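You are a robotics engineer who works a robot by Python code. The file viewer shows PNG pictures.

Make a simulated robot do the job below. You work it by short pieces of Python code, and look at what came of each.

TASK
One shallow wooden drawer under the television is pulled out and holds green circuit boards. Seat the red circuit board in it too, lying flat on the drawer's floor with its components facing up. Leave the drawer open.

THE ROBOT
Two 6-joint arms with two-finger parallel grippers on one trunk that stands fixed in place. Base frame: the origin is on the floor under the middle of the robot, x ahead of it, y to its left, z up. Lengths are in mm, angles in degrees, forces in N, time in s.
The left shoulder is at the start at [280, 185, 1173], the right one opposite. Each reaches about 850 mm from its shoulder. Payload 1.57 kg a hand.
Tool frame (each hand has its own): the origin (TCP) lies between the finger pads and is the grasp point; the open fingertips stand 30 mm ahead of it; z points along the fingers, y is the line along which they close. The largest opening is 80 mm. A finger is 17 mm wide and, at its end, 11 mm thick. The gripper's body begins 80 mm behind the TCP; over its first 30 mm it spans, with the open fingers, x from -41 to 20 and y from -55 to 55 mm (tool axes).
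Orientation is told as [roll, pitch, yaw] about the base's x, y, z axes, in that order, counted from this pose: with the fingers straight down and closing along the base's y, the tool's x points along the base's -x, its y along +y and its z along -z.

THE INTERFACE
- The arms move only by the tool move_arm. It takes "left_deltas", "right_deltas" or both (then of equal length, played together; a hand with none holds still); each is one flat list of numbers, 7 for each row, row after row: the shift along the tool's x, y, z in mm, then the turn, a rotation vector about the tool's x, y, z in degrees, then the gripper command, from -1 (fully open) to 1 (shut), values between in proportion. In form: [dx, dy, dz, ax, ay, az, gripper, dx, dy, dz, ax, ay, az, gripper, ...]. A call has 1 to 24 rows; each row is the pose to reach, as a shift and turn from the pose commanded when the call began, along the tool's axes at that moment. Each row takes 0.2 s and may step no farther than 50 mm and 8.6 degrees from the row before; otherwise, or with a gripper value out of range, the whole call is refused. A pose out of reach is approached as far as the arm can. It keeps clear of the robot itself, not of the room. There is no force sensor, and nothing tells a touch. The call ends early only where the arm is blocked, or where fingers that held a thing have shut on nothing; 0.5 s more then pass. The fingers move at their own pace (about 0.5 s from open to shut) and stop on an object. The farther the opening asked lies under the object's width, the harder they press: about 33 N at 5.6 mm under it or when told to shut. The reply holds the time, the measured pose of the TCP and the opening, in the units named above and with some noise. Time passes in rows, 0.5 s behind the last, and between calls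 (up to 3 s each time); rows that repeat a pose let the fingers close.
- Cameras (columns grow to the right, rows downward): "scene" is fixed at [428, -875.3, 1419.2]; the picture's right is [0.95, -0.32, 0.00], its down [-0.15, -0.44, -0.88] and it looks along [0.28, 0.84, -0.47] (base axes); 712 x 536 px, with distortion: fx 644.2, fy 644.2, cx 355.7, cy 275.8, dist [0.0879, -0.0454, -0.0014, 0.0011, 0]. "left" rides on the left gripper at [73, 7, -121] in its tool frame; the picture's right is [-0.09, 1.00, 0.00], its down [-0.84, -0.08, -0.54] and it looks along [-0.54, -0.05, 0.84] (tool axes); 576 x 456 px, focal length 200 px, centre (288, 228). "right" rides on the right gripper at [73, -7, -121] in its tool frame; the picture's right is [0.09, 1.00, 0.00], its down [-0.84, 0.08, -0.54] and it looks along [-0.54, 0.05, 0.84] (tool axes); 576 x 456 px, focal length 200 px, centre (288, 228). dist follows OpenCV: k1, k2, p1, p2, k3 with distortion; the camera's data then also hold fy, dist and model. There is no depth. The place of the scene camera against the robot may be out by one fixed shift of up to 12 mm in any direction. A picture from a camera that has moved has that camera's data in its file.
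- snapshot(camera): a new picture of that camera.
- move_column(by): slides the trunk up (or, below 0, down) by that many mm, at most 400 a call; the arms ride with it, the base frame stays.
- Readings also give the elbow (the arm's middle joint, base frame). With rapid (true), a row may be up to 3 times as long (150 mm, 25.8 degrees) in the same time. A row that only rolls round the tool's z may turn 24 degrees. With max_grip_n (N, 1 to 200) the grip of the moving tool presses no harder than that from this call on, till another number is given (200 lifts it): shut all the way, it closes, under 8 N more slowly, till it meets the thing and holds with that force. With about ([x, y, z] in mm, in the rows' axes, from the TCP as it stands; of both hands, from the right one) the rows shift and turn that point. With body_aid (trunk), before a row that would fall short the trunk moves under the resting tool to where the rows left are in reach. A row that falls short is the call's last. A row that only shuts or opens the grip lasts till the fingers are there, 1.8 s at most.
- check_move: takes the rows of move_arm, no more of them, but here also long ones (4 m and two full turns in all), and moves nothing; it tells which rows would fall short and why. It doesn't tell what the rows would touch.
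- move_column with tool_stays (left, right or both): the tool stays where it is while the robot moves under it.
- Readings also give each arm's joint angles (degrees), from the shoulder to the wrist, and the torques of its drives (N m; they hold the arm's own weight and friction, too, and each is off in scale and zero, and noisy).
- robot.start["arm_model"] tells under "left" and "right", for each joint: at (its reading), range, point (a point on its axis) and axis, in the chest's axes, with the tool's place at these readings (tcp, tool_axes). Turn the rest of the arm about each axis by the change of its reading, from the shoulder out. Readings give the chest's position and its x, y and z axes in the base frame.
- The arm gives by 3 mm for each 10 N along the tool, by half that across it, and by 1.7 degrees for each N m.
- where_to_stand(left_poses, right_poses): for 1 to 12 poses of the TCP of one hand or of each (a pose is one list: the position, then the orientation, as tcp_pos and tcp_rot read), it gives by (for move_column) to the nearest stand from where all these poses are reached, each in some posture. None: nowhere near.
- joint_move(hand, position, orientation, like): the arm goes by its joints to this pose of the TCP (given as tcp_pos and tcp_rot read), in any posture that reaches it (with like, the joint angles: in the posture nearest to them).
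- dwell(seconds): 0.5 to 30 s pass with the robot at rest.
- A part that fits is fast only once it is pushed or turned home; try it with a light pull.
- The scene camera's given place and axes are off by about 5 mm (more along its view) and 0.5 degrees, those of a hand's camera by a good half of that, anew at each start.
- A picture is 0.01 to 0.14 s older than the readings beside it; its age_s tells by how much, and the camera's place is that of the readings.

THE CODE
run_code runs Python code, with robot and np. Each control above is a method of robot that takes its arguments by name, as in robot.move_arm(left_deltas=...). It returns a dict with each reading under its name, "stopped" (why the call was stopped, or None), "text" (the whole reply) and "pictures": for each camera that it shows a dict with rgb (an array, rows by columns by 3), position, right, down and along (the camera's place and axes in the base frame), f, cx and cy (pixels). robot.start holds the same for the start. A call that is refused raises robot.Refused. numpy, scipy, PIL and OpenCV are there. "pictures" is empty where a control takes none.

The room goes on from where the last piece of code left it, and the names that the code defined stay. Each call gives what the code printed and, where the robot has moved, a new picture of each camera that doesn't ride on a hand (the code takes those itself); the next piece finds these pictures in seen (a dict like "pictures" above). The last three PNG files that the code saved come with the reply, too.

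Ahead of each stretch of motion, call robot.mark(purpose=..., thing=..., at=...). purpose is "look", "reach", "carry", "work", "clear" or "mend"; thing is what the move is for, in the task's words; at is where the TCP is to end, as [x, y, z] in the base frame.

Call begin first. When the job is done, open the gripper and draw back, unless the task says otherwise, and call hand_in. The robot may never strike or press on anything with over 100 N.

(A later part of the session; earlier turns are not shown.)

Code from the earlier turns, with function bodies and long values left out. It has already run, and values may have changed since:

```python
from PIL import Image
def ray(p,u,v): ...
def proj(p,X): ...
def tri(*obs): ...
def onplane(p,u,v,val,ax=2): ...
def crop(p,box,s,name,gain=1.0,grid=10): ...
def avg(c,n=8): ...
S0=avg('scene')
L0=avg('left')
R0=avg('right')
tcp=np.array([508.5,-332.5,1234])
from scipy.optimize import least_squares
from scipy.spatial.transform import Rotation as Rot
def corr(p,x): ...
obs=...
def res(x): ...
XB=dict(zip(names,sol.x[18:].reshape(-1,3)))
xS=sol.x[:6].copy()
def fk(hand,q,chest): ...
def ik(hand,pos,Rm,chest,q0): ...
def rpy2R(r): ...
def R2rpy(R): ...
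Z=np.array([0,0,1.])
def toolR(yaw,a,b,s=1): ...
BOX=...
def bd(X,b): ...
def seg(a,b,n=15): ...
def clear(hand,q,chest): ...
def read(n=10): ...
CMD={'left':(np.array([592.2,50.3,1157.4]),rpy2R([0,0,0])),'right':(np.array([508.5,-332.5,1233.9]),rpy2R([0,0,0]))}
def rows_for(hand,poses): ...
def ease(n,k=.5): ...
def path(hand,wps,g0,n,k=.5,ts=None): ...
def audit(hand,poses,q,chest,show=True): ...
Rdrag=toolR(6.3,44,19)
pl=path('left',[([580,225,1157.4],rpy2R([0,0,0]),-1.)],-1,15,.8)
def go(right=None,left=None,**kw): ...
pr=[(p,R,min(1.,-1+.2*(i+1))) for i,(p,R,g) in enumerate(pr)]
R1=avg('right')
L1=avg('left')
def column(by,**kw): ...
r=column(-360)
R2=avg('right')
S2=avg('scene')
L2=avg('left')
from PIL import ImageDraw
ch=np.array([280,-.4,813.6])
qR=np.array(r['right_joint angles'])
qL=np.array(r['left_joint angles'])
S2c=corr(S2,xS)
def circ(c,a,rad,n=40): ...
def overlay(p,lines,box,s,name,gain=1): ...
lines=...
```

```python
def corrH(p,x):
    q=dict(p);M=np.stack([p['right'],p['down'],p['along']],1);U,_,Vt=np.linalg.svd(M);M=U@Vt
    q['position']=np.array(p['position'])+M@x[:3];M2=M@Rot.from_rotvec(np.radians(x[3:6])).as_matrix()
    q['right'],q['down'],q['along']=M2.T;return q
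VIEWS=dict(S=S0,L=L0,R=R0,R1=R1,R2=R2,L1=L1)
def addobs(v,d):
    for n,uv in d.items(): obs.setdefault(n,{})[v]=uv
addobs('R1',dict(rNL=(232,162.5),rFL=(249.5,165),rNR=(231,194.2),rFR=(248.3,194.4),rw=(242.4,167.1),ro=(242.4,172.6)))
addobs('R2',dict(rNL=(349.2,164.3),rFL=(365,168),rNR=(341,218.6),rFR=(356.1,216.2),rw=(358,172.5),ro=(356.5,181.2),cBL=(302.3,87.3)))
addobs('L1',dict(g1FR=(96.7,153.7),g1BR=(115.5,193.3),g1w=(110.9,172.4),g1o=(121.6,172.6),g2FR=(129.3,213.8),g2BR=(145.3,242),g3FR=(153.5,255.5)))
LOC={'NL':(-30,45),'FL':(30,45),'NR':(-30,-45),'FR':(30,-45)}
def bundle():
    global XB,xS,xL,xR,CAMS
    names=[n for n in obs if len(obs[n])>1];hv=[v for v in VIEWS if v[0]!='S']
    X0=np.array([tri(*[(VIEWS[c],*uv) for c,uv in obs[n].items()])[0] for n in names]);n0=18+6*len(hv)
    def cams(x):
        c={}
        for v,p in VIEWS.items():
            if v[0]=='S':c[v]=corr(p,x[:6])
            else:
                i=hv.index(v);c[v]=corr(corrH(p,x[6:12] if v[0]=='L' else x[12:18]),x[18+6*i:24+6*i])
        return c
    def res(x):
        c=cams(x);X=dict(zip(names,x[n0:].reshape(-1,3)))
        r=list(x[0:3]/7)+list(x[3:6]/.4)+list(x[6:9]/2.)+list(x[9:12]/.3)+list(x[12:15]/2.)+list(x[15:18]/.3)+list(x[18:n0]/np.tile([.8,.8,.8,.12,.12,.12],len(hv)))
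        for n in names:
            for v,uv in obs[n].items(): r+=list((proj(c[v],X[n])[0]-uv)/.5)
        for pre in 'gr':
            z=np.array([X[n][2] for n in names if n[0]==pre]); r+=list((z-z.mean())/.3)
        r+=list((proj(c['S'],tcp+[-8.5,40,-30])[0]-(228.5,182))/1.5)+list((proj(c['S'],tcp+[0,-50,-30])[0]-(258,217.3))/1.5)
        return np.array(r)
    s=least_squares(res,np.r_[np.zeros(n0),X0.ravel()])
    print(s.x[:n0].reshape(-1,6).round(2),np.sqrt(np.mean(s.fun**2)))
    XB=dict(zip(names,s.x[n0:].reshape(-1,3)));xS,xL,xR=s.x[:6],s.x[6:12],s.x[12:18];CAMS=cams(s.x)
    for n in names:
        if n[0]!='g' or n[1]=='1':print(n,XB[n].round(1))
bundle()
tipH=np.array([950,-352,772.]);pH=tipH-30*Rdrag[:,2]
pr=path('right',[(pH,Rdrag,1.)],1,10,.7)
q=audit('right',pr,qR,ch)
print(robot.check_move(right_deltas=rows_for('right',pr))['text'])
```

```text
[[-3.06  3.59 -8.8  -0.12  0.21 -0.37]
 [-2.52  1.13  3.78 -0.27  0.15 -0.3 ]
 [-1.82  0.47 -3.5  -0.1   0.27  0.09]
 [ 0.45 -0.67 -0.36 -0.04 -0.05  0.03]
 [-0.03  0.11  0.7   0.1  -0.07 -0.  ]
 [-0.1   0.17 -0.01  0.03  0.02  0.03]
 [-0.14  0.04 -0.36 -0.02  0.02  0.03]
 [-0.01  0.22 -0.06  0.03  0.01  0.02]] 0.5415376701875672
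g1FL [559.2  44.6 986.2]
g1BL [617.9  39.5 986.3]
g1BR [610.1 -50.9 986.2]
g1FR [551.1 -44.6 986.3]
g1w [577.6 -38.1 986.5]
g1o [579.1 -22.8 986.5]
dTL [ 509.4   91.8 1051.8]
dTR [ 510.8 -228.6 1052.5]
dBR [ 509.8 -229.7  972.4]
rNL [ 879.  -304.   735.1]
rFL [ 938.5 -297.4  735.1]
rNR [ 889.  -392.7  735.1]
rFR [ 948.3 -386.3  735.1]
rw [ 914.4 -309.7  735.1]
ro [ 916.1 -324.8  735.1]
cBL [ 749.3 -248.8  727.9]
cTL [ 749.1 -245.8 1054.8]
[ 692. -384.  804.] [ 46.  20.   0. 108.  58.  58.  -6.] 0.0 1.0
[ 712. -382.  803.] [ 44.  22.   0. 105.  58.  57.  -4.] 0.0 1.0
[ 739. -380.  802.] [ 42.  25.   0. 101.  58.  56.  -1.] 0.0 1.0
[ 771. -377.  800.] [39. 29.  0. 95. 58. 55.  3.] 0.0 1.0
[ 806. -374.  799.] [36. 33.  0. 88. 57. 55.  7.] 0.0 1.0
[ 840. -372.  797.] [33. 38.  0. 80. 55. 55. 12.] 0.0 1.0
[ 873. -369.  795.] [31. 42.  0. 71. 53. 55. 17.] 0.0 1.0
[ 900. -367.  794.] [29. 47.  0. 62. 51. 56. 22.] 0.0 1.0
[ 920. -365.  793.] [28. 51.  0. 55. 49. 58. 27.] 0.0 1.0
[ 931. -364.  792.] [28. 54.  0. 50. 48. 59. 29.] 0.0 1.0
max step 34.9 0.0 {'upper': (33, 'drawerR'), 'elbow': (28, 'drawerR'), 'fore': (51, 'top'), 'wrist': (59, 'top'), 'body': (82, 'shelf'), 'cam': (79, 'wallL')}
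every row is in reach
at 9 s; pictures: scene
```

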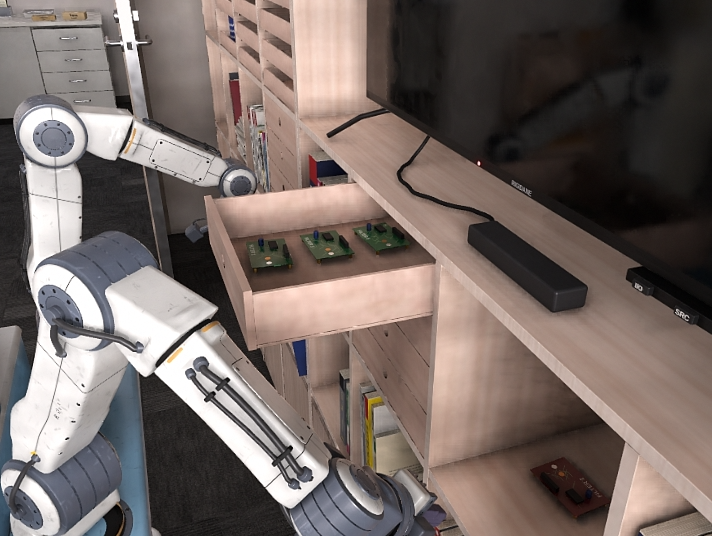

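```python
for k in ('drawerR','drawerF','drawerB'):BOX[k][0][1]=-230
BOX['wallL'][0][1]=-249;BOX['shelf'][1][2]=726
tipH=np.array([952,-354,774.]);pH=tipH-30*Rdrag[:,2]
robot.mark(purpose='reach',thing='red circuit board',at=[float(x) for x in pH.round()])
r=go(path('right',[(pH,Rdrag,1.)],1,10,.7))
R3=avg('right');S3=avg('scene')
crop(R3,(0,0,576,456),2,'a.png',1,50);crop(R3,(170,120,340,290),7,'b.png',1.6);crop(S3,(500,380,660,536),7,'c.png',1.5)
```

```text
time: 11.0
left_tcp_pos: [580.6, 225.9, 798.1]
left_tcp_rot: [0.0, 0.1, 0.0]
left_width: 79.9
left_joint angles: [7.7, -0.2, 0.0, 121.1, 0.0, 59.1, -7.8]
left_joint torques: [0.09, -4.88, -0.1, -3.13, 0.04, 0.09, 0.05]
left_elbow: [314.3, 192.3, 1140.5]
right_tcp_pos: [933.0, -367.0, 796.4]
right_tcp_rot: [45.4, 13.4, -70.1]
right_width: 0.0
right_joint angles: [27.7, 54.6, 0.0, 47.2, 46.8, 60.5, 30.5]
right_joint torques: [-0.27, -18.35, 0.07, -5.38, 0.74, -0.23, 0.07]
right_elbow: [534.7, -319.5, 974.6]
right joints allow a turn about the tool's z of: [140.0, -200.0]
trunk travel left (down, up): [-408.0, 582.0]
chest position: [280.5, -0.4, 814.0]
chest axes: [[1.0, 0.0, -0.0001], [0.0, 1.0, 0.0], [0.0001, 0.0, 1.0]]
stopped None cmd [ 933.5 -365.9  794.4] [ 45.6  13.5 -70.2]
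at 11 s; pictures: scene, a.png, b.png, c.png
```

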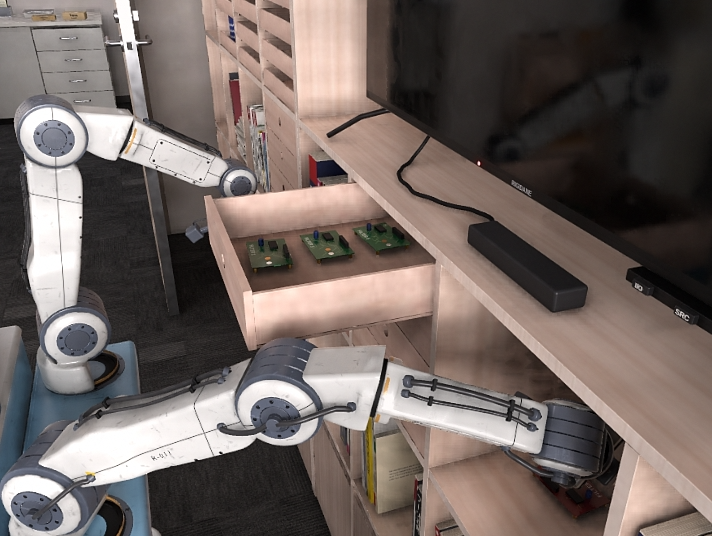

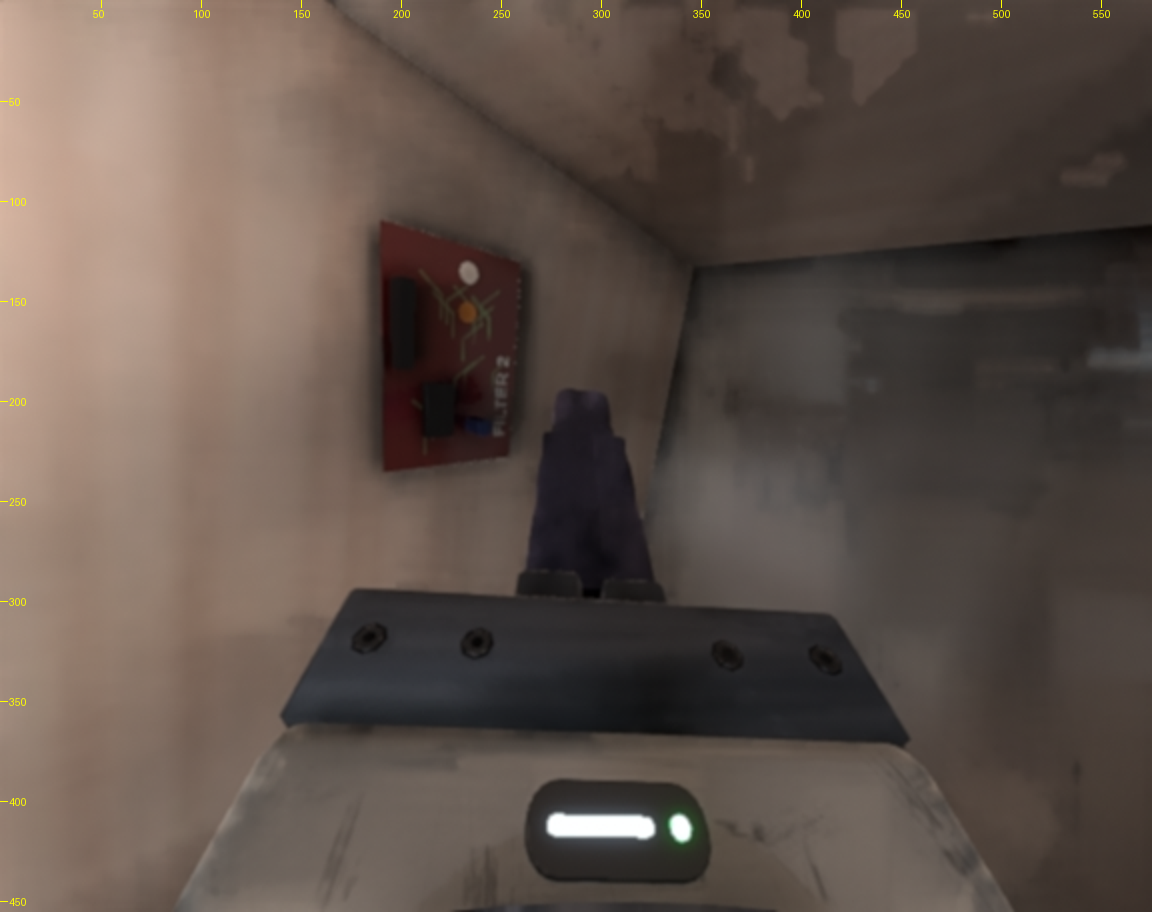

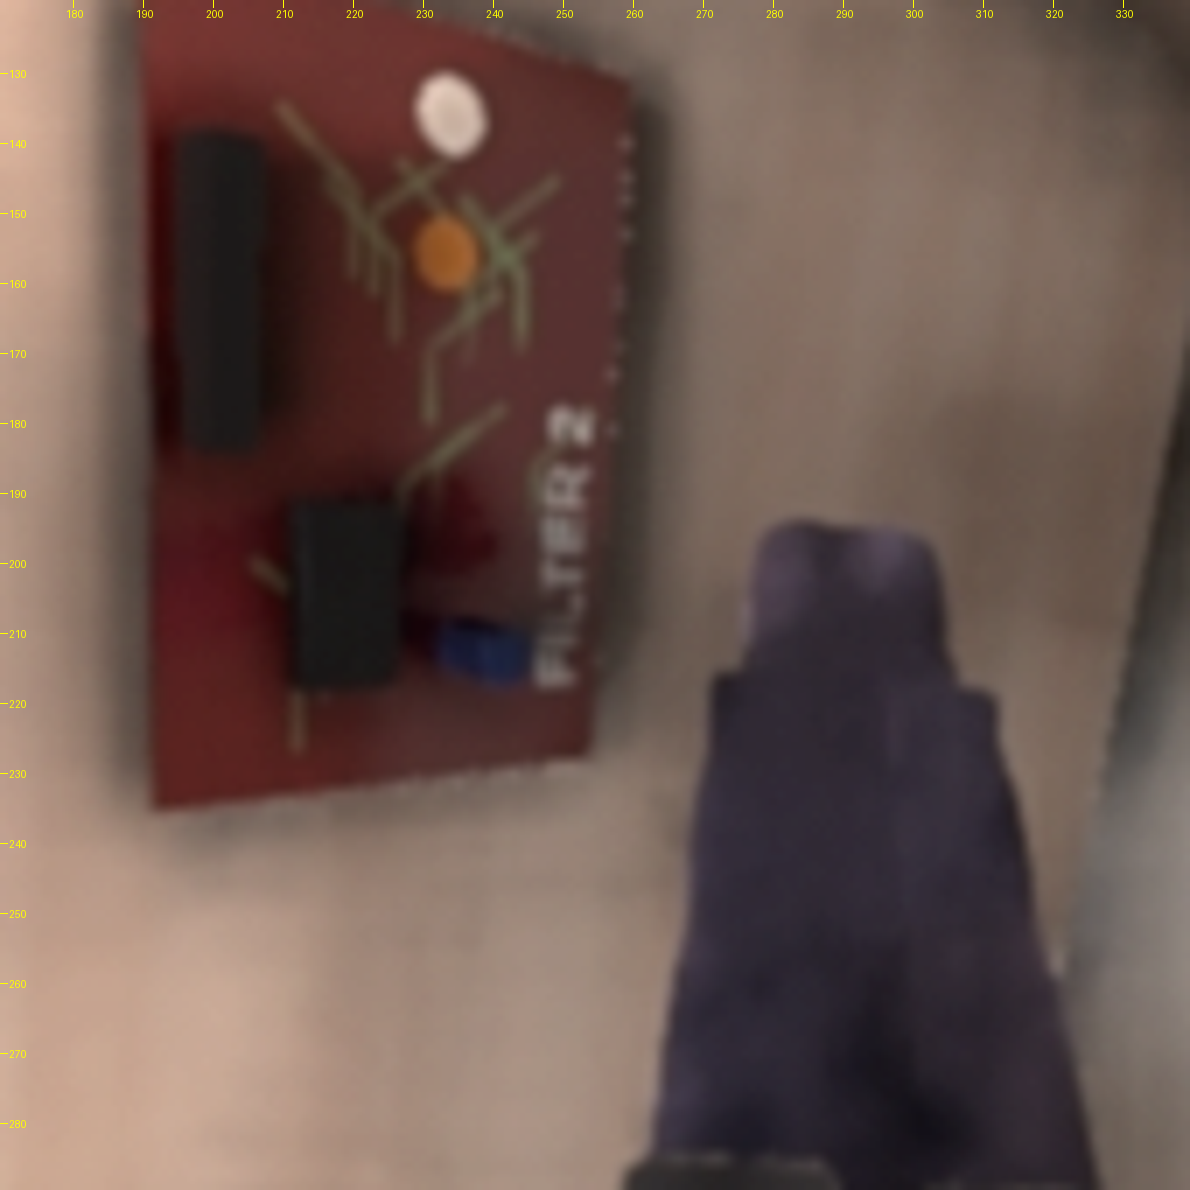

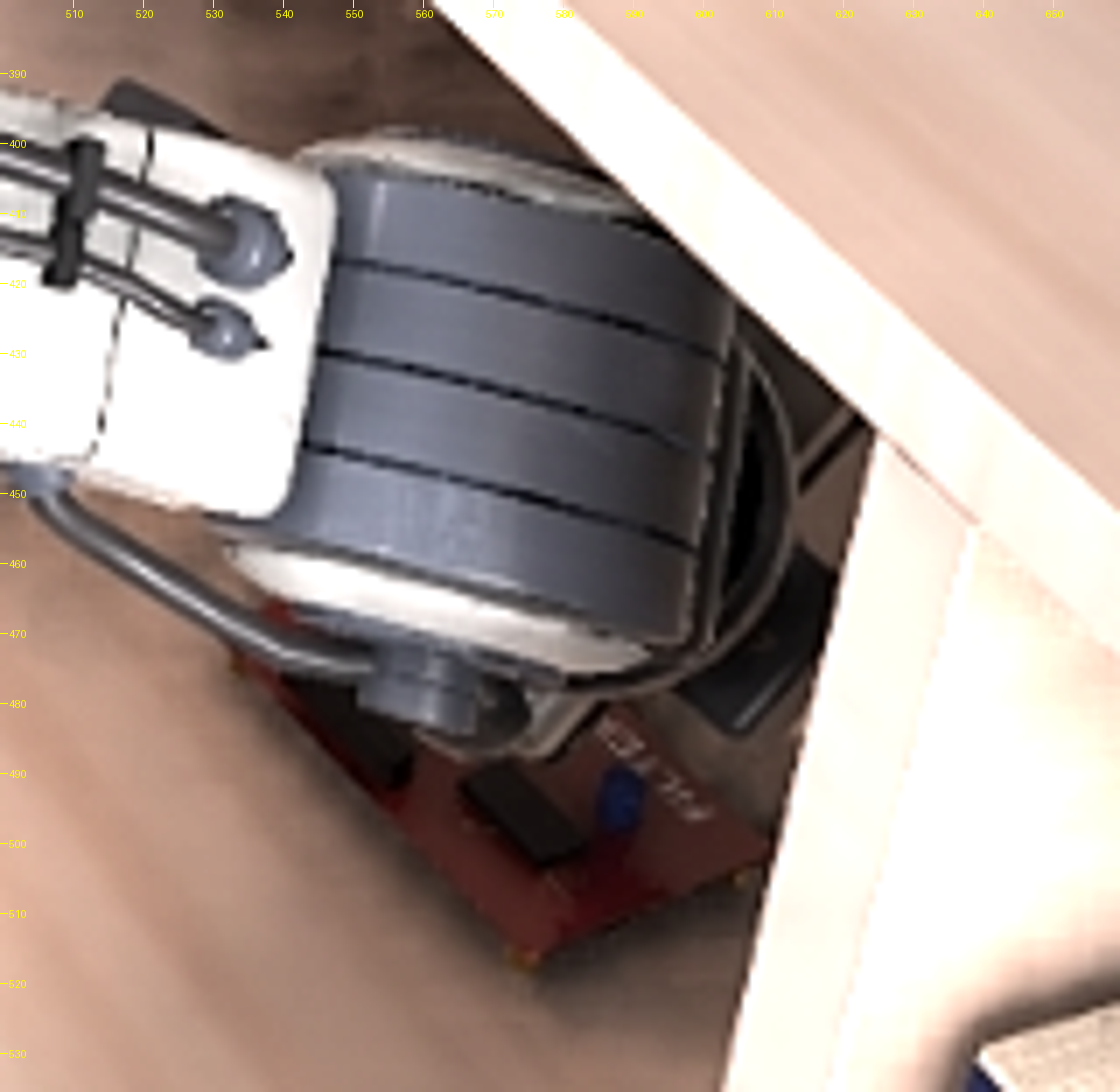

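```python
VIEWS['R3']=R3
addobs('R3',dict(rNL=(189.5,109.5),rFL=(260.2,131.2),rNR=(191,235.3),rFR=(254,227.6),rw=(233.8,135.9),ro=(233.2,155.6)))
bundle()
def T(p,R,X): return np.array(p)+np.array(X,float)@R.T
Rt0=rpy2R(robot.start['right_tcp_rot'])
F=[[8.5,-40,30],[-8.5,-40,30],[8.5,40,30],[-8.5,40,30]]
print('open tips nominal',proj(R0,T(tcp,Rt0,F)).round(1).tolist())
print('open tips corr',proj(corrH(R0,xR),T(tcp,Rt0,F)).round(1).tolist())
p3=np.array(r['right_tcp_pos']);Rt3=rpy2R(r['right_tcp_rot'])
print('cam in tool',Rt3.T@(R3['position']-p3),Rt0.T@(R0['position']-tcp))
print('shut tips',proj(corrH(R3,xR),T(p3,Rt3,[[8.5,-11,30],[8.5,11,30]])).round(1).tolist())
def fitboard(cam,d,x0):
    def f(x):
        R=Rot.from_euler('z',x[3],degrees=True).as_matrix()
        return np.concatenate([proj(cam,x[:3]+R@np.r_[LOC[n],0])[0]-uv for n,uv in d.items()])
    s=least_squares(f,x0);return s.x.round(2),np.sqrt(np.mean(s.fun**2)).round(2)
d={n:obs['r'+n]['R3'] for n in LOC}
print(fitboard(R3,d,[915,-345,733,6]),fitboard(corrH(R3,xR),d,[915,-345,733,6]))
crop(R0,(200,175,380,245),7,'a.png',1.2)
crop(L0,(200,170,400,245),7,'b.png',1.2)
crop(S0,(245,250,330,280),16,'c.png',1.5,5)
```

```text
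[[-4.07  2.74 -8.75 -0.1   0.16 -0.44]
 [-2.66  1.61  3.63 -0.31  0.12 -0.29]
 [-2.74  0.12 -3.54 -0.17  0.34  0.15]
 [ 0.46 -0.7  -0.29 -0.04 -0.05  0.02]
 [-0.01  0.06  0.76  0.08 -0.07 -0.03]
 [ 0.02  0.06  0.08  0.01 -0.02  0.01]
 [ 0.05 -0.2  -0.05 -0.02 -0.03 -0.01]
 [ 0.03  0.23 -0.06  0.03  0.    0.03]
 [-0.36  0.42 -0.53  0.    0.05  0.07]] 0.5497412135358293
g1FL [559.7  44.2 986.6]
g1BL [618.5  39.1 986.7]
g1BR [610.6 -51.4 986.5]
g1FR [551.6 -45.  986.6]
g1w [578.1 -38.6 986.8]
g1o [579.6 -23.2 986.8]
dTL [ 509.9   91.5 1052.1]
dTR [ 511.  -229.3 1052.7]
dBR [ 510.1 -230.2  972.6]
rNL [ 879.8 -304.4  735.1]
rFL [ 940.1 -298.1  735.2]
rNR [ 888.8 -393.5  735.2]
rFR [ 949.  -387.2  735.2]
rw [ 915.2 -310.3  735.2]
ro [ 916.8 -325.5  735.2]
cBL [ 750.1 -248.8  727.2]
cTL [ 749.3 -246.6 1055.2]
open tips nominal [[242.2, 190.4], [242.8, 209.1], [339.8, 198.8], [335.2, 216.7]]
open tips corr [[245.1, 190.5], [245.6, 208.8], [340.6, 198.6], [336.1, 216.0]]
cam in tool [  71.25857822   -6.27926868 -122.29965582] [  73.18748174   -9.         -121.82792174]
shut tips [[277.2, 190.4], [303.6, 192.6]]
(array([ 918.32, -346.2 ,  734.75,    5.69]), np.float64(0.34)) (array([ 914.87, -346.48,  735.87,    5.57]), np.float64(0.41))
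at 11 s; pictures: a.png, b.png, c.png
```

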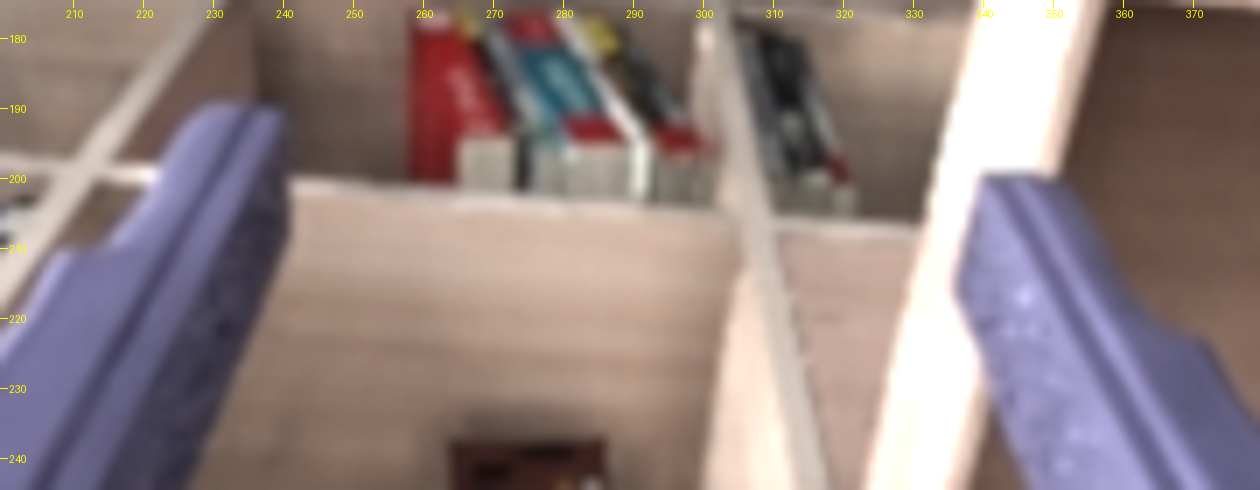

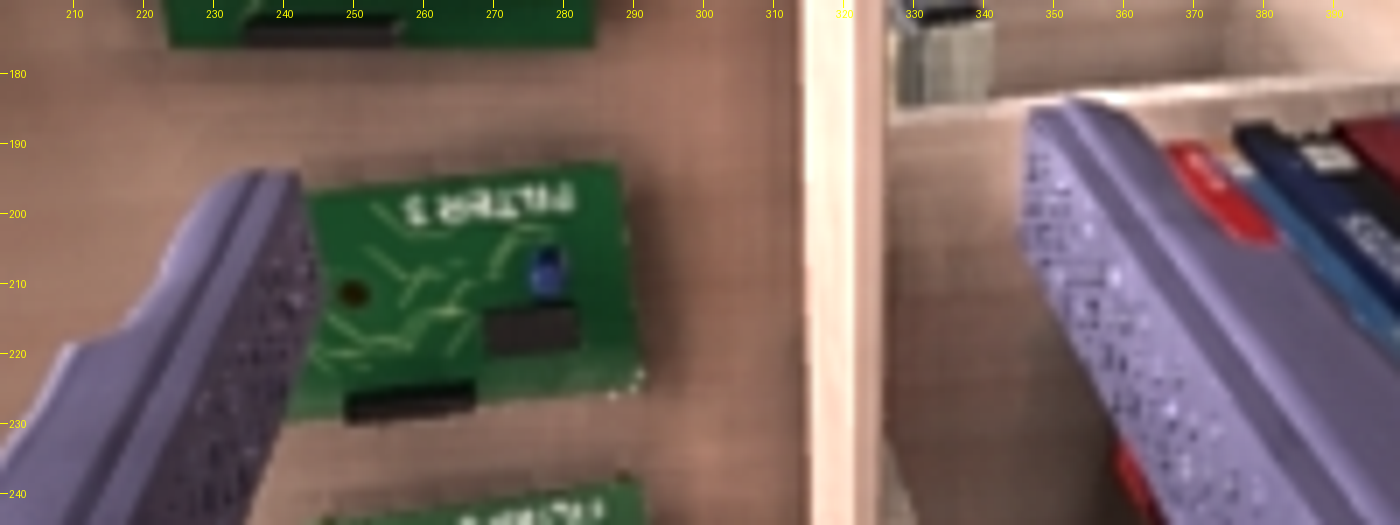

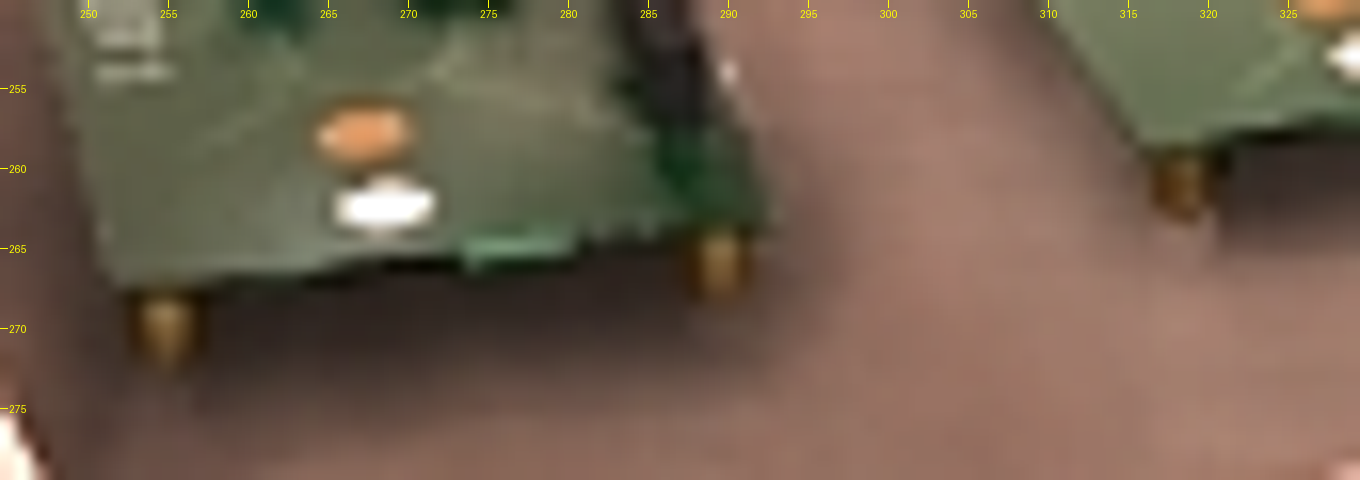

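```python
print('cap top',tri((CAMS['S'],588.3,491),(CAMS['R3'],242,213.2),(CAMS['R2'],358,208.2)))
print('hdr top',tri((CAMS['S'],557,487.5),(CAMS['R3'],203,184.5)))
for nm,v in (('R1',R1),('R2',R2),('R3',R3)): print(nm,(v['position']-Rt3@[73,-7,-121]).round(1))
cB=np.array([917,-345,734.3]);yawB=5.7
u=np.array([np.cos(np.radians(yawB)),np.sin(np.radians(yawB)),0]);v=np.cross(Z,u)
low=np.array([-8.5,-11,30.]);mid=np.array([0,-11,30.])
tgt=cB+u*(30+14)+v*(-3)
pD=tgt-Rdrag@mid; pD[2]+=727.0-(pD+Rdrag@low)[2]
print('pD',pD)
for X in ([-8.5,-11,30],[8.5,-11,30],[-8.5,-11,20],[8.5,-11,26],[-8.5,-15,2],[8.5,-15,2],[-8.5,-16,-10],[-8.5,-17,-30],[-15,-30,-60],[-41,-55,-80]):
    W=pD+Rdrag@np.array(X)-cB;print(X,round(W@u,1),round(W@v,1),round(W[2],1))
off=np.array([-.4,-.6,1.7])
pr=path('right',[(pD-off+[-2,0,16],Rdrag,1.),(pD-off,Rdrag,1.)],1,5,.6)
qR=np.array(r['right_joint angles']);audit('right',pr,qR,ch)
print(robot.check_move(right_deltas=rows_for('right',pr))['text'])
```

```text
cap top (array([ 924.9, -371.7,  745.6]), [0.6, 0.7, 0.2])
hdr top (array([ 889.8, -352.8,  744.3]), [0.2, 0.2])
R1 [ 681.2 -387.4 1166. ]
R2 [ 680.7 -387.4  806.1]
R3 [ 933.3 -369.   797.4]
pD [ 950.43176046 -354.61710557  757.03636649]
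[-8.5, -11, 30] 46.0 -11.0 -7.3
[8.5, -11, 30] 42.0 5.0 -3.3
[-8.5, -11, 20] 39.5 -14.3 -0.5
[8.5, -11, 26] 39.4 3.7 -0.6
[-8.5, -15, 2] 24.8 -20.4 9.0
[8.5, -15, 2] 20.8 -4.3 12.9
[-8.5, -16, -10] 16.3 -24.4 16.4
[-8.5, -17, -30] 2.5 -31.0 29.3
[-15, -30, -60] -24.9 -47.2 39.2
[-41, -55, -80] -49.8 -78.6 29.3
[ 938. -362.  790.] [27. 55.  0. 47. 47. 60. 31.] 0.0 1.0
[ 944. -357.  782.] [26. 57.  0. 46. 47. 59. 31.] 0.0 1.0
[ 949. -354.  772.] [26. 58.  0. 45. 48. 58. 31.] 0.0 1.0
[ 950. -354.  762.] [26. 59.  0. 46. 48. 57. 30.] 0.0 1.0
[ 951. -354.  755.] [26. 59.  0. 46. 48. 57. 29.] 0.0 1.0
max step 11.5 0.0 {'upper': (32, 'drawerR'), 'elbow': (27, 'drawerR'), 'fore': (53, 'top'), 'wrist': (63, 'top'), 'body': (39, 'shelf'), 'cam': (65, 'wallL')}
every row is in reach
at 11 s; pictures: scene
```

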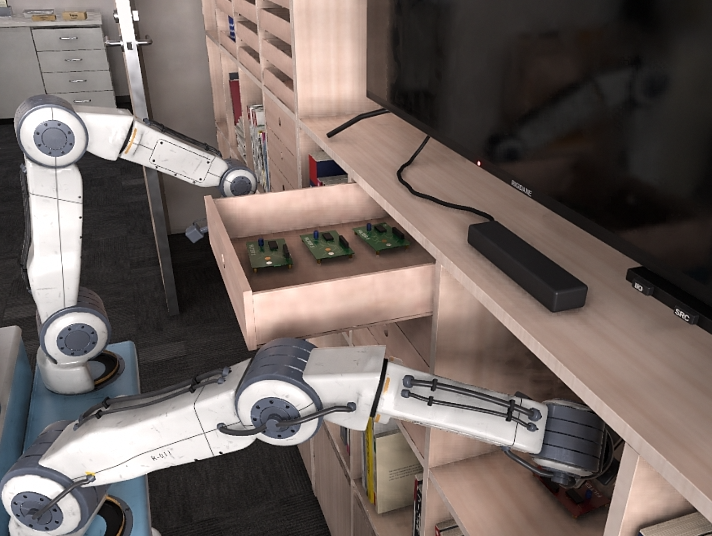

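```python
Rd2=toolR(5.7,41,19)
tgt=cB+u*(30+13)+v*(-3)
pD=tgt-Rd2@mid; pD[2]+=727.3-(pD+Rd2@low)[2]
pr=path('right',[(pD-off+[-2,0,16],Rd2,1.),(pD-off,Rd2,1.)],1,5,.6)
audit('right',pr,qR,ch)
robot.mark(purpose='reach',thing='red circuit board',at=[float(x) for x in pD.round()])
r=go(pr);print('want',pD)
R4=avg('right');S4=avg('scene')
crop(R4,(180,90,350,290),6,'b.png',1.8)
```

```text
[ 938. -362.  790.] [27. 56.  0. 46. 46. 60. 32.] 0.0 1.0
[ 945. -357.  783.] [26. 58.  0. 43. 45. 61. 34.] 0.0 1.0
[ 949. -354.  773.] [25. 60.  0. 40. 43. 61. 37.] 0.0 1.0
[ 951. -354.  763.] [25. 61.  0. 40. 44. 60. 36.] 0.0 1.0
[ 951. -354.  756.] [25. 61.  0. 41. 44. 60. 35.] 0.0 1.0
max step 11.3 1.3 {'upper': (32, 'drawerR'), 'elbow': (27, 'drawerR'), 'fore': (52, 'top'), 'wrist': (61, 'top'), 'body': (44, 'shelf'), 'cam': (63, 'wallL')}
time: 12.4
left_tcp_pos: [580.6, 225.9, 798.0]
left_tcp_rot: [0.0, 0.1, 0.0]
left_width: 79.9
left_joint angles: [7.7, -0.2, 0.0, 121.1, 0.0, 59.1, -7.8]
left_joint torques: [-0.02, -5.02, -0.28, -3.2, 0.0, 0.05, 0.05]
left_elbow: [314.3, 192.3, 1140.5]
right_tcp_pos: [951.8, -354.6, 756.8]
right_tcp_rot: [42.5, 14.2, -71.2]
right_width: 0.0
right_joint angles: [25.4, 61.3, 0.0, 40.2, 43.8, 60.2, 35.1]
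right_joint torques: [-0.25, -19.87, 0.18, -4.97, 0.69, -0.18, 0.02]
right_elbow: [557.4, -312.8, 939.6]
right joints allow a turn about the tool's z of: [130.0, -200.0]
trunk travel left (down, up): [-408.0, 582.0]
chest position: [280.6, -0.4, 814.0]
chest axes: [[1.0, 0.0, -0.0001], [0.0, 1.0, 0.0], [0.0001, 0.0, 1.0]]
stopped None cmd [ 951.2 -353.9  756.3] [ 42.6  14.2 -71.6]
want [ 950.79870019 -354.4569253   758.01293708]
at 12 s; pictures: scene, b.png
```

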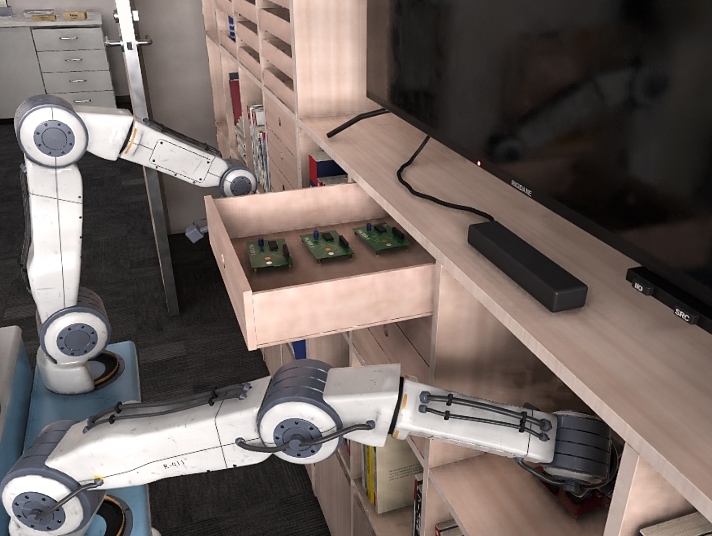

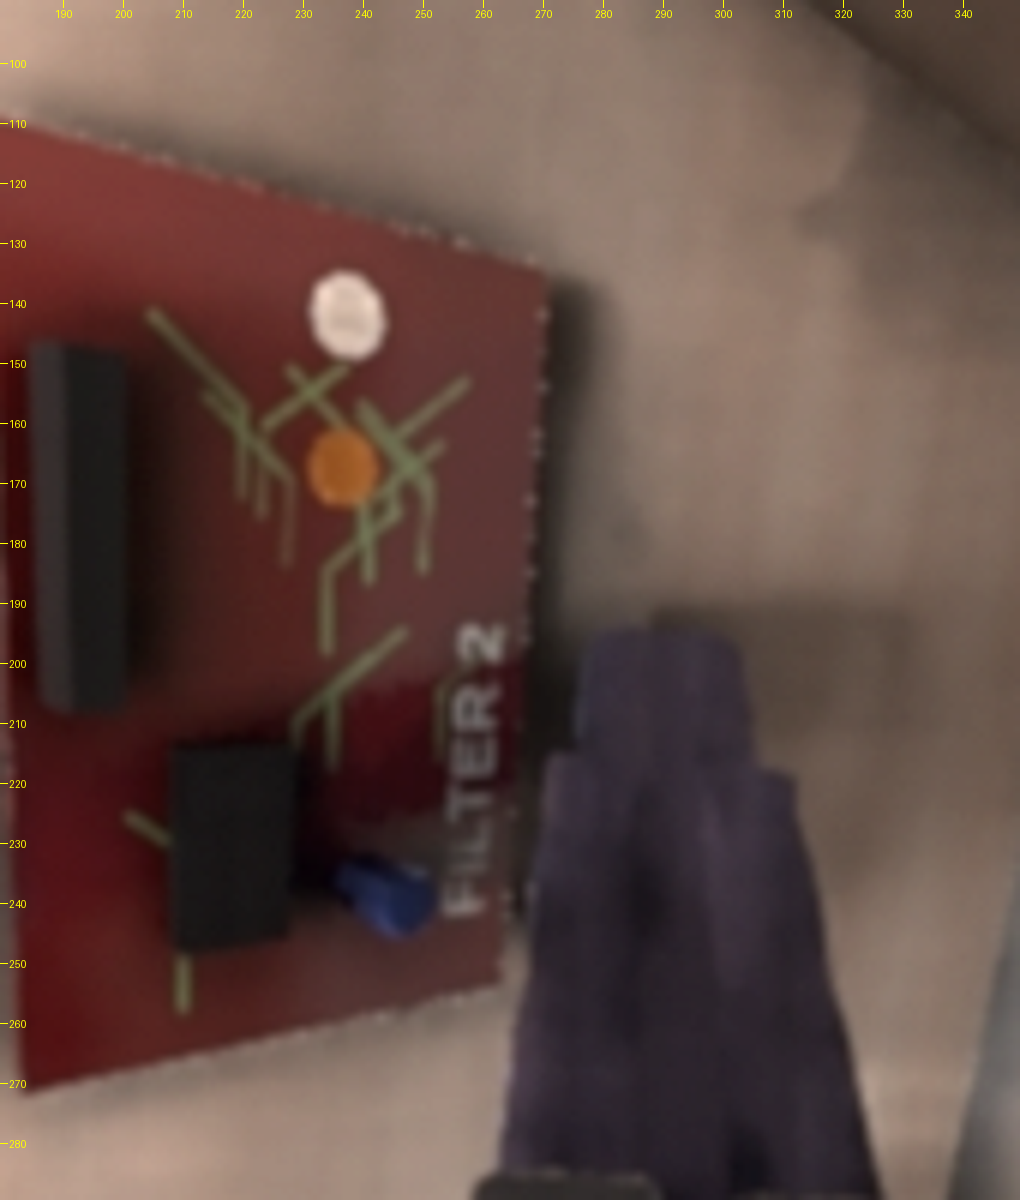

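```python
LOC.update(w=(4.3,35.3),o=(4.4,20.0))
d=dict(FL=(271.6,134.7),NR=(182.8,272),FR=(262.8,253.2),w=(237.5,142),o=(236.7,167.4))
print(fitboard(R4,d,[915,-345,733,6]),fitboard(corrH(R4,xR),d,[915,-345,733,6]))
Rt4=rpy2R(r['right_tcp_rot']);print(R4['position']-Rt4@[73,-7,-121],T(r['right_tcp_pos'],Rt4,[low,[8.5,-11,30]]))
p0=CMD['right'][0]
p1=p0-u*9+[0,0,.4]
p2=p1+112*np.array([-np.cos(np.radians(18)),-np.sin(np.radians(18)),0])+[0,0,.3]
pr=path('right',[(p1,Rd2,1.),(p2,Rd2,1.)],1,14,.8)
qR=np.array(r['right_joint angles']);audit('right',pr,qR,ch)
print(robot.check_move(right_deltas=rows_for('right',pr))['text'])
```

```text
(array([ 916.58, -345.79,  732.79,    5.74]), np.float64(0.35)) (array([ 912.92, -345.94,  733.94,    5.57]), np.float64(0.35))
[ 950.79876243 -356.16836365  755.29243495] [[ 963.62856148 -351.62060577  726.06795901]
 [ 958.31743882 -336.01928547  730.23818457]]
[ 948. -354.  756.] [25. 60.  0. 43. 44. 59. 34.] 0.0 1.0
[ 943. -355.  757.] [26. 58.  0. 46. 45. 58. 33.] 0.0 1.0
[ 936. -356.  757.] [26. 57.  0. 50. 46. 57. 31.] 0.0 1.0
[ 927. -357.  757.] [27. 55.  0. 54. 47. 56. 29.] 0.0 1.0
[ 916. -359.  757.] [27. 52.  0. 58. 48. 55. 26.] 0.0 1.0
[ 904. -362.  757.] [28. 50.  0. 62. 49. 54. 24.] 0.0 1.0
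[ 892. -366.  757.] [29. 48.  0. 66. 50. 54. 21.] 0.0 1.0
[ 880. -369.  757.] [30. 47.  0. 69. 51. 54. 19.] 0.0 1.0
[ 869. -374.  757.] [31. 45.  0. 72. 52. 53. 17.] 0.0 1.0
[ 859. -378.  757.] [32. 44.  0. 74. 53. 53. 15.] 0.0 1.0
[ 850. -382.  757.] [33. 43.  0. 76. 53. 53. 14.] 0.0 1.0
[ 843. -385.  757.] [34. 42.  0. 78. 53. 54. 13.] 0.0 1.0
[ 838. -388.  757.] [34. 42.  0. 78. 53. 54. 12.] 0.0 1.0
[ 836. -389.  757.] [34. 42.  0. 79. 54. 54. 12.] 0.0 1.0
max step 12.5 0.0 {'upper': (28, 'drawerR'), 'elbow': (26, 'drawerR'), 'fore': (60, 'wallR'), 'wrist': (55, 'wallR'), 'body': (44, 'shelf'), 'cam': (63, 'wallL')}
every row is in reach
at 12 s; pictures: scene
```

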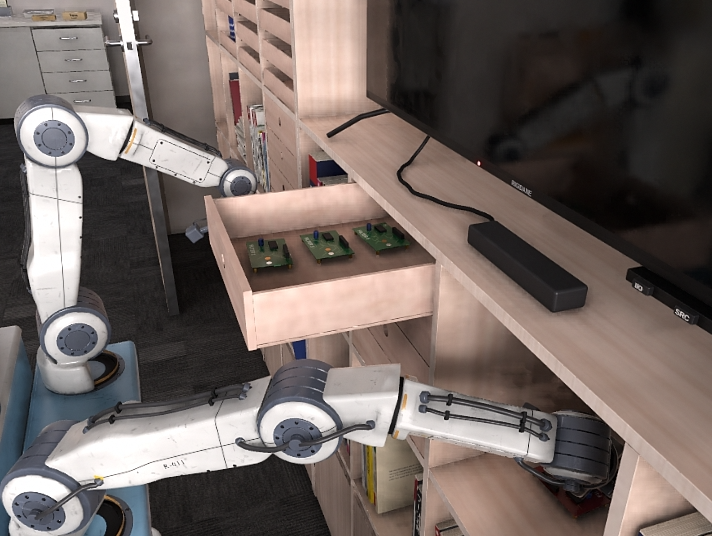

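```python
p2=p0+120*np.array([-np.cos(np.radians(16)),-np.sin(np.radians(16)),0])+[0,0,.6]
pr=path('right',[(p2,Rd2,1.)],1,14,.8)
robot.mark(purpose='work',thing='red circuit board',at=[float(x) for x in p2.round()])
r=go(pr)
R5=avg('right');S5=avg('scene')
crop(R5,(130,80,350,300),5,'b.png',1.4);crop(S5,(400,400,600,536),6,'c.png',1.2)
```

```text
time: 15.6
left_tcp_pos: [580.4, 225.6, 798.1]
left_tcp_rot: [0.0, 0.1, 0.0]
left_width: 79.9
left_joint angles: [7.7, -0.1, 0.0, 121.1, 0.0, 59.1, -7.8]
left_joint torques: [0.14, -5.33, -0.17, -3.19, 0.01, 0.03, -0.02]
left_elbow: [314.3, 192.3, 1140.5]
right_tcp_pos: [836.7, -387.3, 758.0]
right_tcp_rot: [42.8, 14.1, -71.4]
right_width: 0.0
right_joint angles: [34.3, 41.6, 0.0, 78.9, 53.6, 53.8, 11.5]
right_joint torques: [0.56, -15.77, 0.17, -4.21, 0.3, 0.15, 0.01]
right_elbow: [484.1, -319.7, 1037.8]
right joints allow a turn about the tool's z of: [160.0, -180.0]
trunk travel left (down, up): [-408.0, 582.0]
chest position: [280.5, -0.4, 814.1]
chest axes: [[1.0, 0.0, 0.0], [0.0, 1.0, 0.0], [0.0, 0.0, 1.0]]
stopped None cmd [ 835.8 -386.9  756.9] [ 42.6  14.2 -71.6]
at 16 s; pictures: scene, b.png, c.png
```

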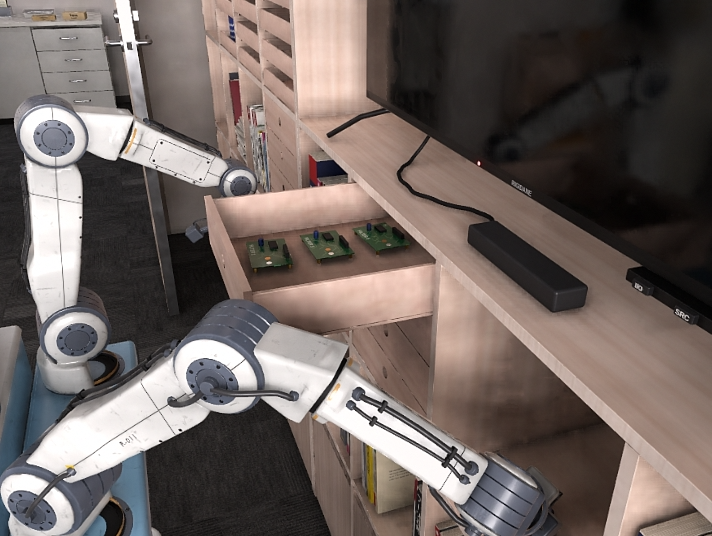

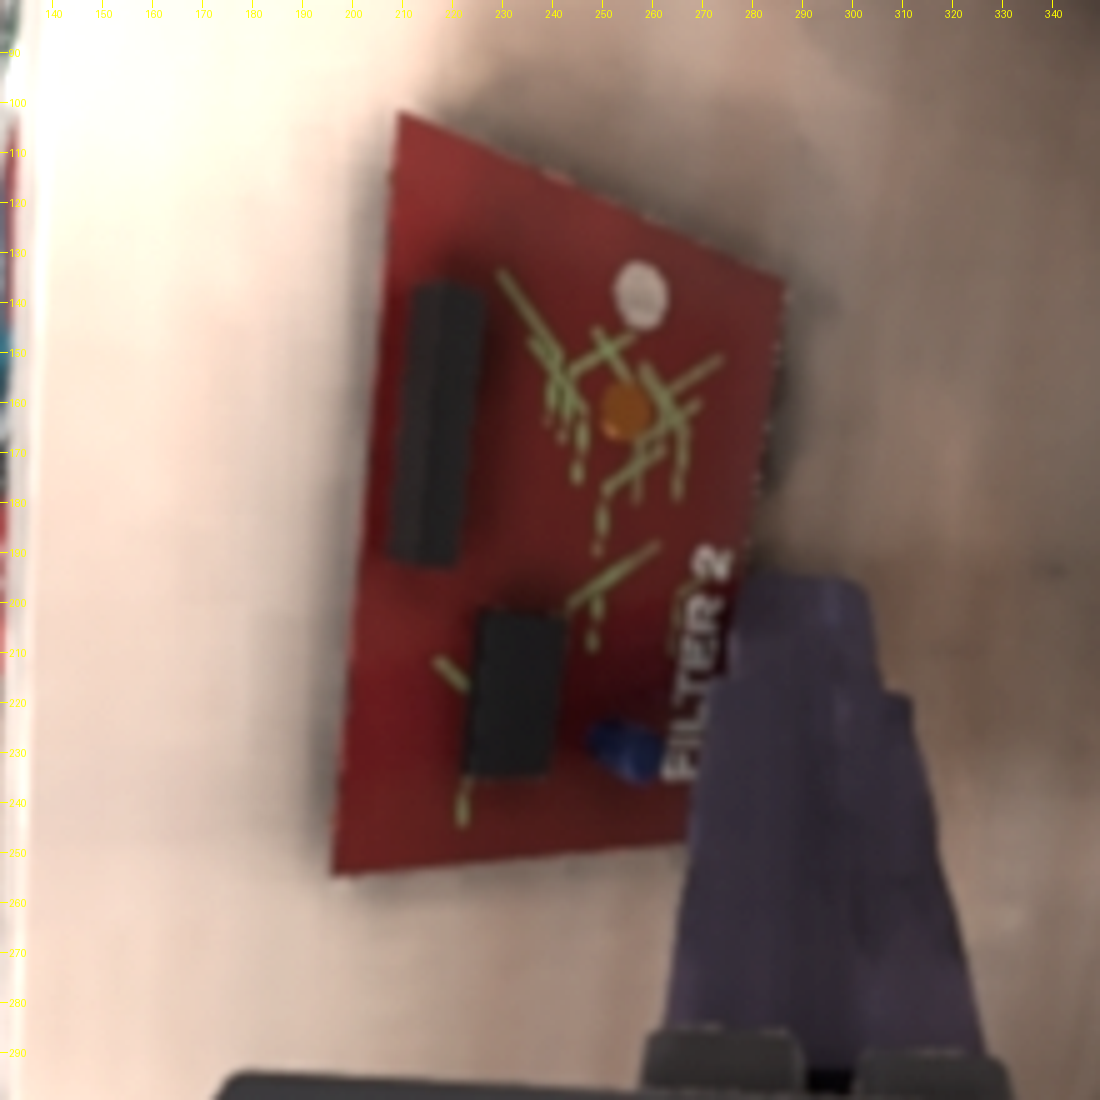

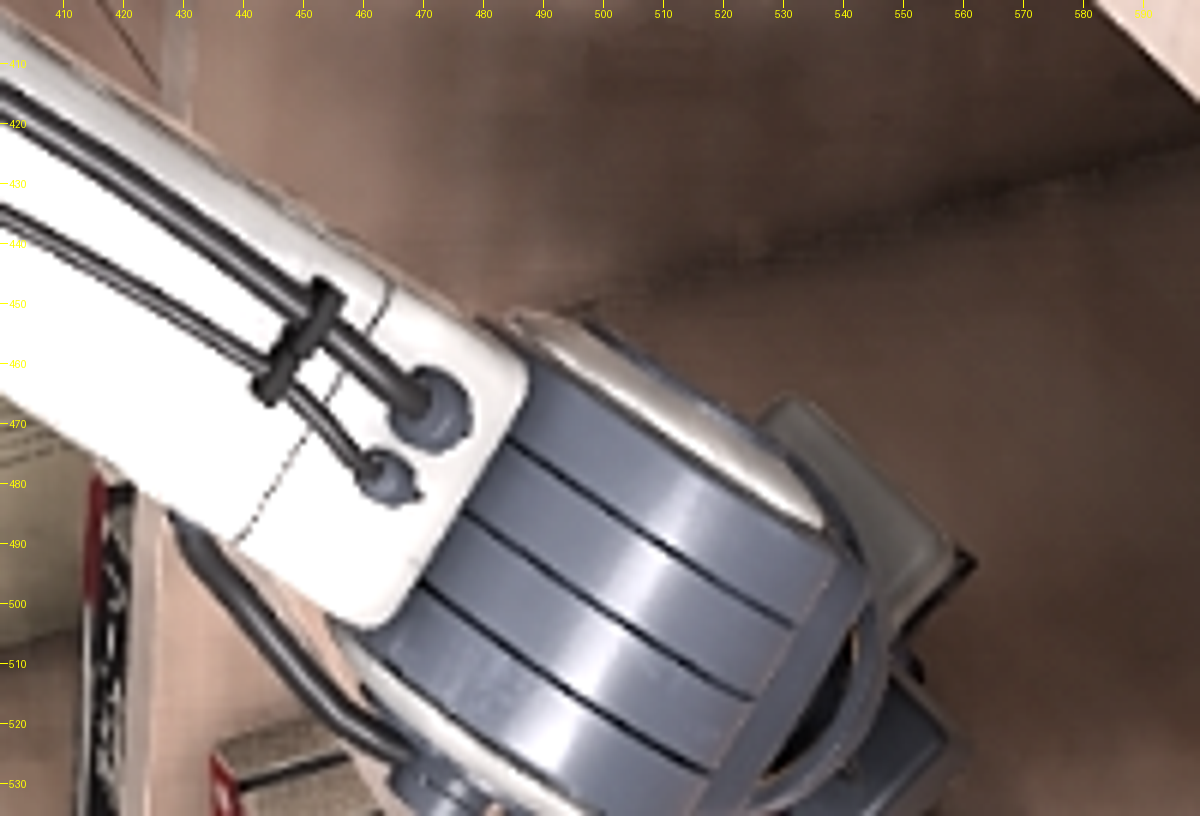

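```python
d=dict(NL=(209.3,101.2),FL=(287.4,135.8),NR=(195.6,255),w=(257.8,138.5),o=(254.7,161.8))
f1=fitboard(R5,d,[815,-375,733,0]);f2=fitboard(corrH(R5,xR),d,[815,-375,733,0]);print(f1,f2)
Rt5=rpy2R(r['right_tcp_rot']);print(R5['position']-Rt5@[73,-7,-121])
qR=np.array(r['right_joint angles'])
cB=(f1[0][:3]*.65+f2[0][:3]*.35);yawB=f1[0][3]
for b in (12,15,18):
    Rg=toolR(yawB,0,b);pos=cB+[0,0,-4]-30*Rg[:,2]
    for up in (0,25):
        q,e=ik('right',pos+[0,0,up],Rg,ch,qR);w=fk('right',q,ch)[2][5]
        print(b,up,q.round(0),round(e,1),w.round(0),np.linalg.norm(w-ch-[0,-185,0]).round(0),clear('right',q,ch))
```

```text
(array([ 8.1316e+02, -3.7091e+02,  7.3411e+02, -4.0000e-02]), np.float64(0.11)) (array([ 8.0952e+02, -3.7110e+02,  7.3527e+02, -1.9000e-01]), np.float64(0.16))
[ 836.13964896 -388.54137127  758.32239034]
12 0 [24. 55.  0. 41. 11. 89. 65.] 0.0 [ 812. -424.  980.] 606.0 {'upper': (19, 'drawerR'), 'elbow': (15, 'drawerR'), 'fore': (24, 'top'), 'wrist': (27, 'top'), 'body': (99, 'shelf'), 'cam': (59, 'wallL')}
12 25 [24. 56.  0. 34. 11. 95. 66.] 0.0 [ 812. -424. 1005.] 613.0 {'upper': (21, 'drawerR'), 'elbow': (15, 'drawerR'), 'fore': (6, 'top'), 'wrist': (2, 'top'), 'body': (121, 'wallR'), 'cam': (59, 'wallL')}
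15 0 [25. 57.  0. 37. 14. 92. 64.] 0.0 [ 812. -437.  977.] 610.0 {'upper': (29, 'drawerR'), 'elbow': (23, 'drawerR'), 'fore': (29, 'top'), 'wrist': (30, 'top'), 'body': (97, 'shelf'), 'cam': (68, 'wallL')}
15 25 [25. 58.  0. 30. 14. 98. 66.] 0.0 [ 812. -437. 1002.] 618.0 {'upper': (32, 'drawerR'), 'elbow': (25, 'drawerR'), 'fore': (10, 'top'), 'wrist': (5, 'top'), 'body': (114, 'wallR'), 'cam': (68, 'wallL')}
18 0 [26. 59.  0. 33. 16. 96. 64.] 0.0 [ 812. -450.  973.] 615.0 {'upper': (39, 'drawerR'), 'elbow': (33, 'drawerR'), 'fore': (35, 'top'), 'wrist': (33, 'top'), 'body': (94, 'shelf'), 'cam': (77, 'wallL')}
18 25 [ 26.  62.   0.  23.  16. 103.  66.] 0.0 [ 812. -450.  998.] 622.0 {'upper': (46, 'drawerR'), 'elbow': (39, 'drawerR'), 'fore': (13, 'top'), 'wrist': (8, 'top'), 'body': (107, 'wallR'), 'cam': (77, 'wallL')}
at 16 s; pictures: none, as the robot has not moved
```

```python
BOX['top'][0][2]=1054
def tipPose(tip,yaw,a,b,g):
    R=toolR(yaw,a,b);return (np.array(tip,float)-30*R[:,2],R,g)
print(CMD['right'][0]+30*Rd2[:,2])
G=lambda w:1-w/40
pr=[tipPose([856,-375.5,744],5,39.5,19.5,1),tipPose([854,-376,756],4,36.5,20.5,1),tipPose([847,-376.5,765],3,32.5,21.5,G(14)),tipPose([838,-377,770],2,27.5,22.5,G(34)),
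    tipPose([828,-377,771],1,22.5,23,G(56)),tipPose([819,-377,769],.5,18,23,G(80)),tipPose([814,-377,767],0,14.5,23,-1),tipPose([812,-377,765],0,13,22.5,-1)]
audit('right',pr,qR,ch)
for p,R,g in pr:
    w=(1-g)*20;print(T(p,R,[[-8.5,-w-11,30],[-8.5,-w,30]]).round(0).tolist())
print(robot.check_move(right_deltas=rows_for('right',pr))['text'])
```

```text
[ 853.39470293 -375.36636694  735.50517926]
[ 839. -387.  766.] [34. 42.  0. 77. 51. 55. 16.] 0.0 1
[ 838. -388.  779.] [33. 42.  0. 73. 46. 59. 23.] 0.0 1
[ 833. -388.  789.] [33. 42.  0. 69. 41. 63. 30.] 0.0 0.65
[ 826. -389.  795.] [33. 43.  0. 64. 37. 69. 37.] 0.0 0.15
[ 818. -389.  797.] [32. 44.  0. 60. 33. 73. 43.] 0.0 -0.4
[ 811. -389.  795.] [32. 45.  0. 57. 30. 78. 47.] 0.0 -1.0
[ 807. -389.  794.] [31. 47.  0. 54. 27. 81. 51.] 0.0 -1
[ 806. -388.  792.] [31. 47.  0. 52. 26. 82. 52.] 0.0 -1
max step 12.8 5.1 {'upper': (40, 'drawerR'), 'elbow': (34, 'drawerR'), 'fore': (16, 'top'), 'wrist': (14, 'top'), 'body': (56, 'shelf'), 'cam': (95, 'top')}
[[850.0, -384.0, 735.0], [858.0, -383.0, 742.0]]
[[848.0, -384.0, 747.0], [856.0, -384.0, 754.0]]
[[834.0, -385.0, 753.0], [843.0, -385.0, 759.0]]
[[815.0, -386.0, 754.0], [825.0, -385.0, 759.0]]
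[[793.0, -385.0, 753.0], [804.0, -385.0, 757.0]]
[[772.0, -385.0, 750.0], [782.0, -385.0, 753.0]]
[[765.0, -385.0, 751.0], [776.0, -385.0, 754.0]]
[[763.0, -385.0, 750.0], [774.0, -385.0, 753.0]]
every row is in reach
at 16 s; pictures: scene
```

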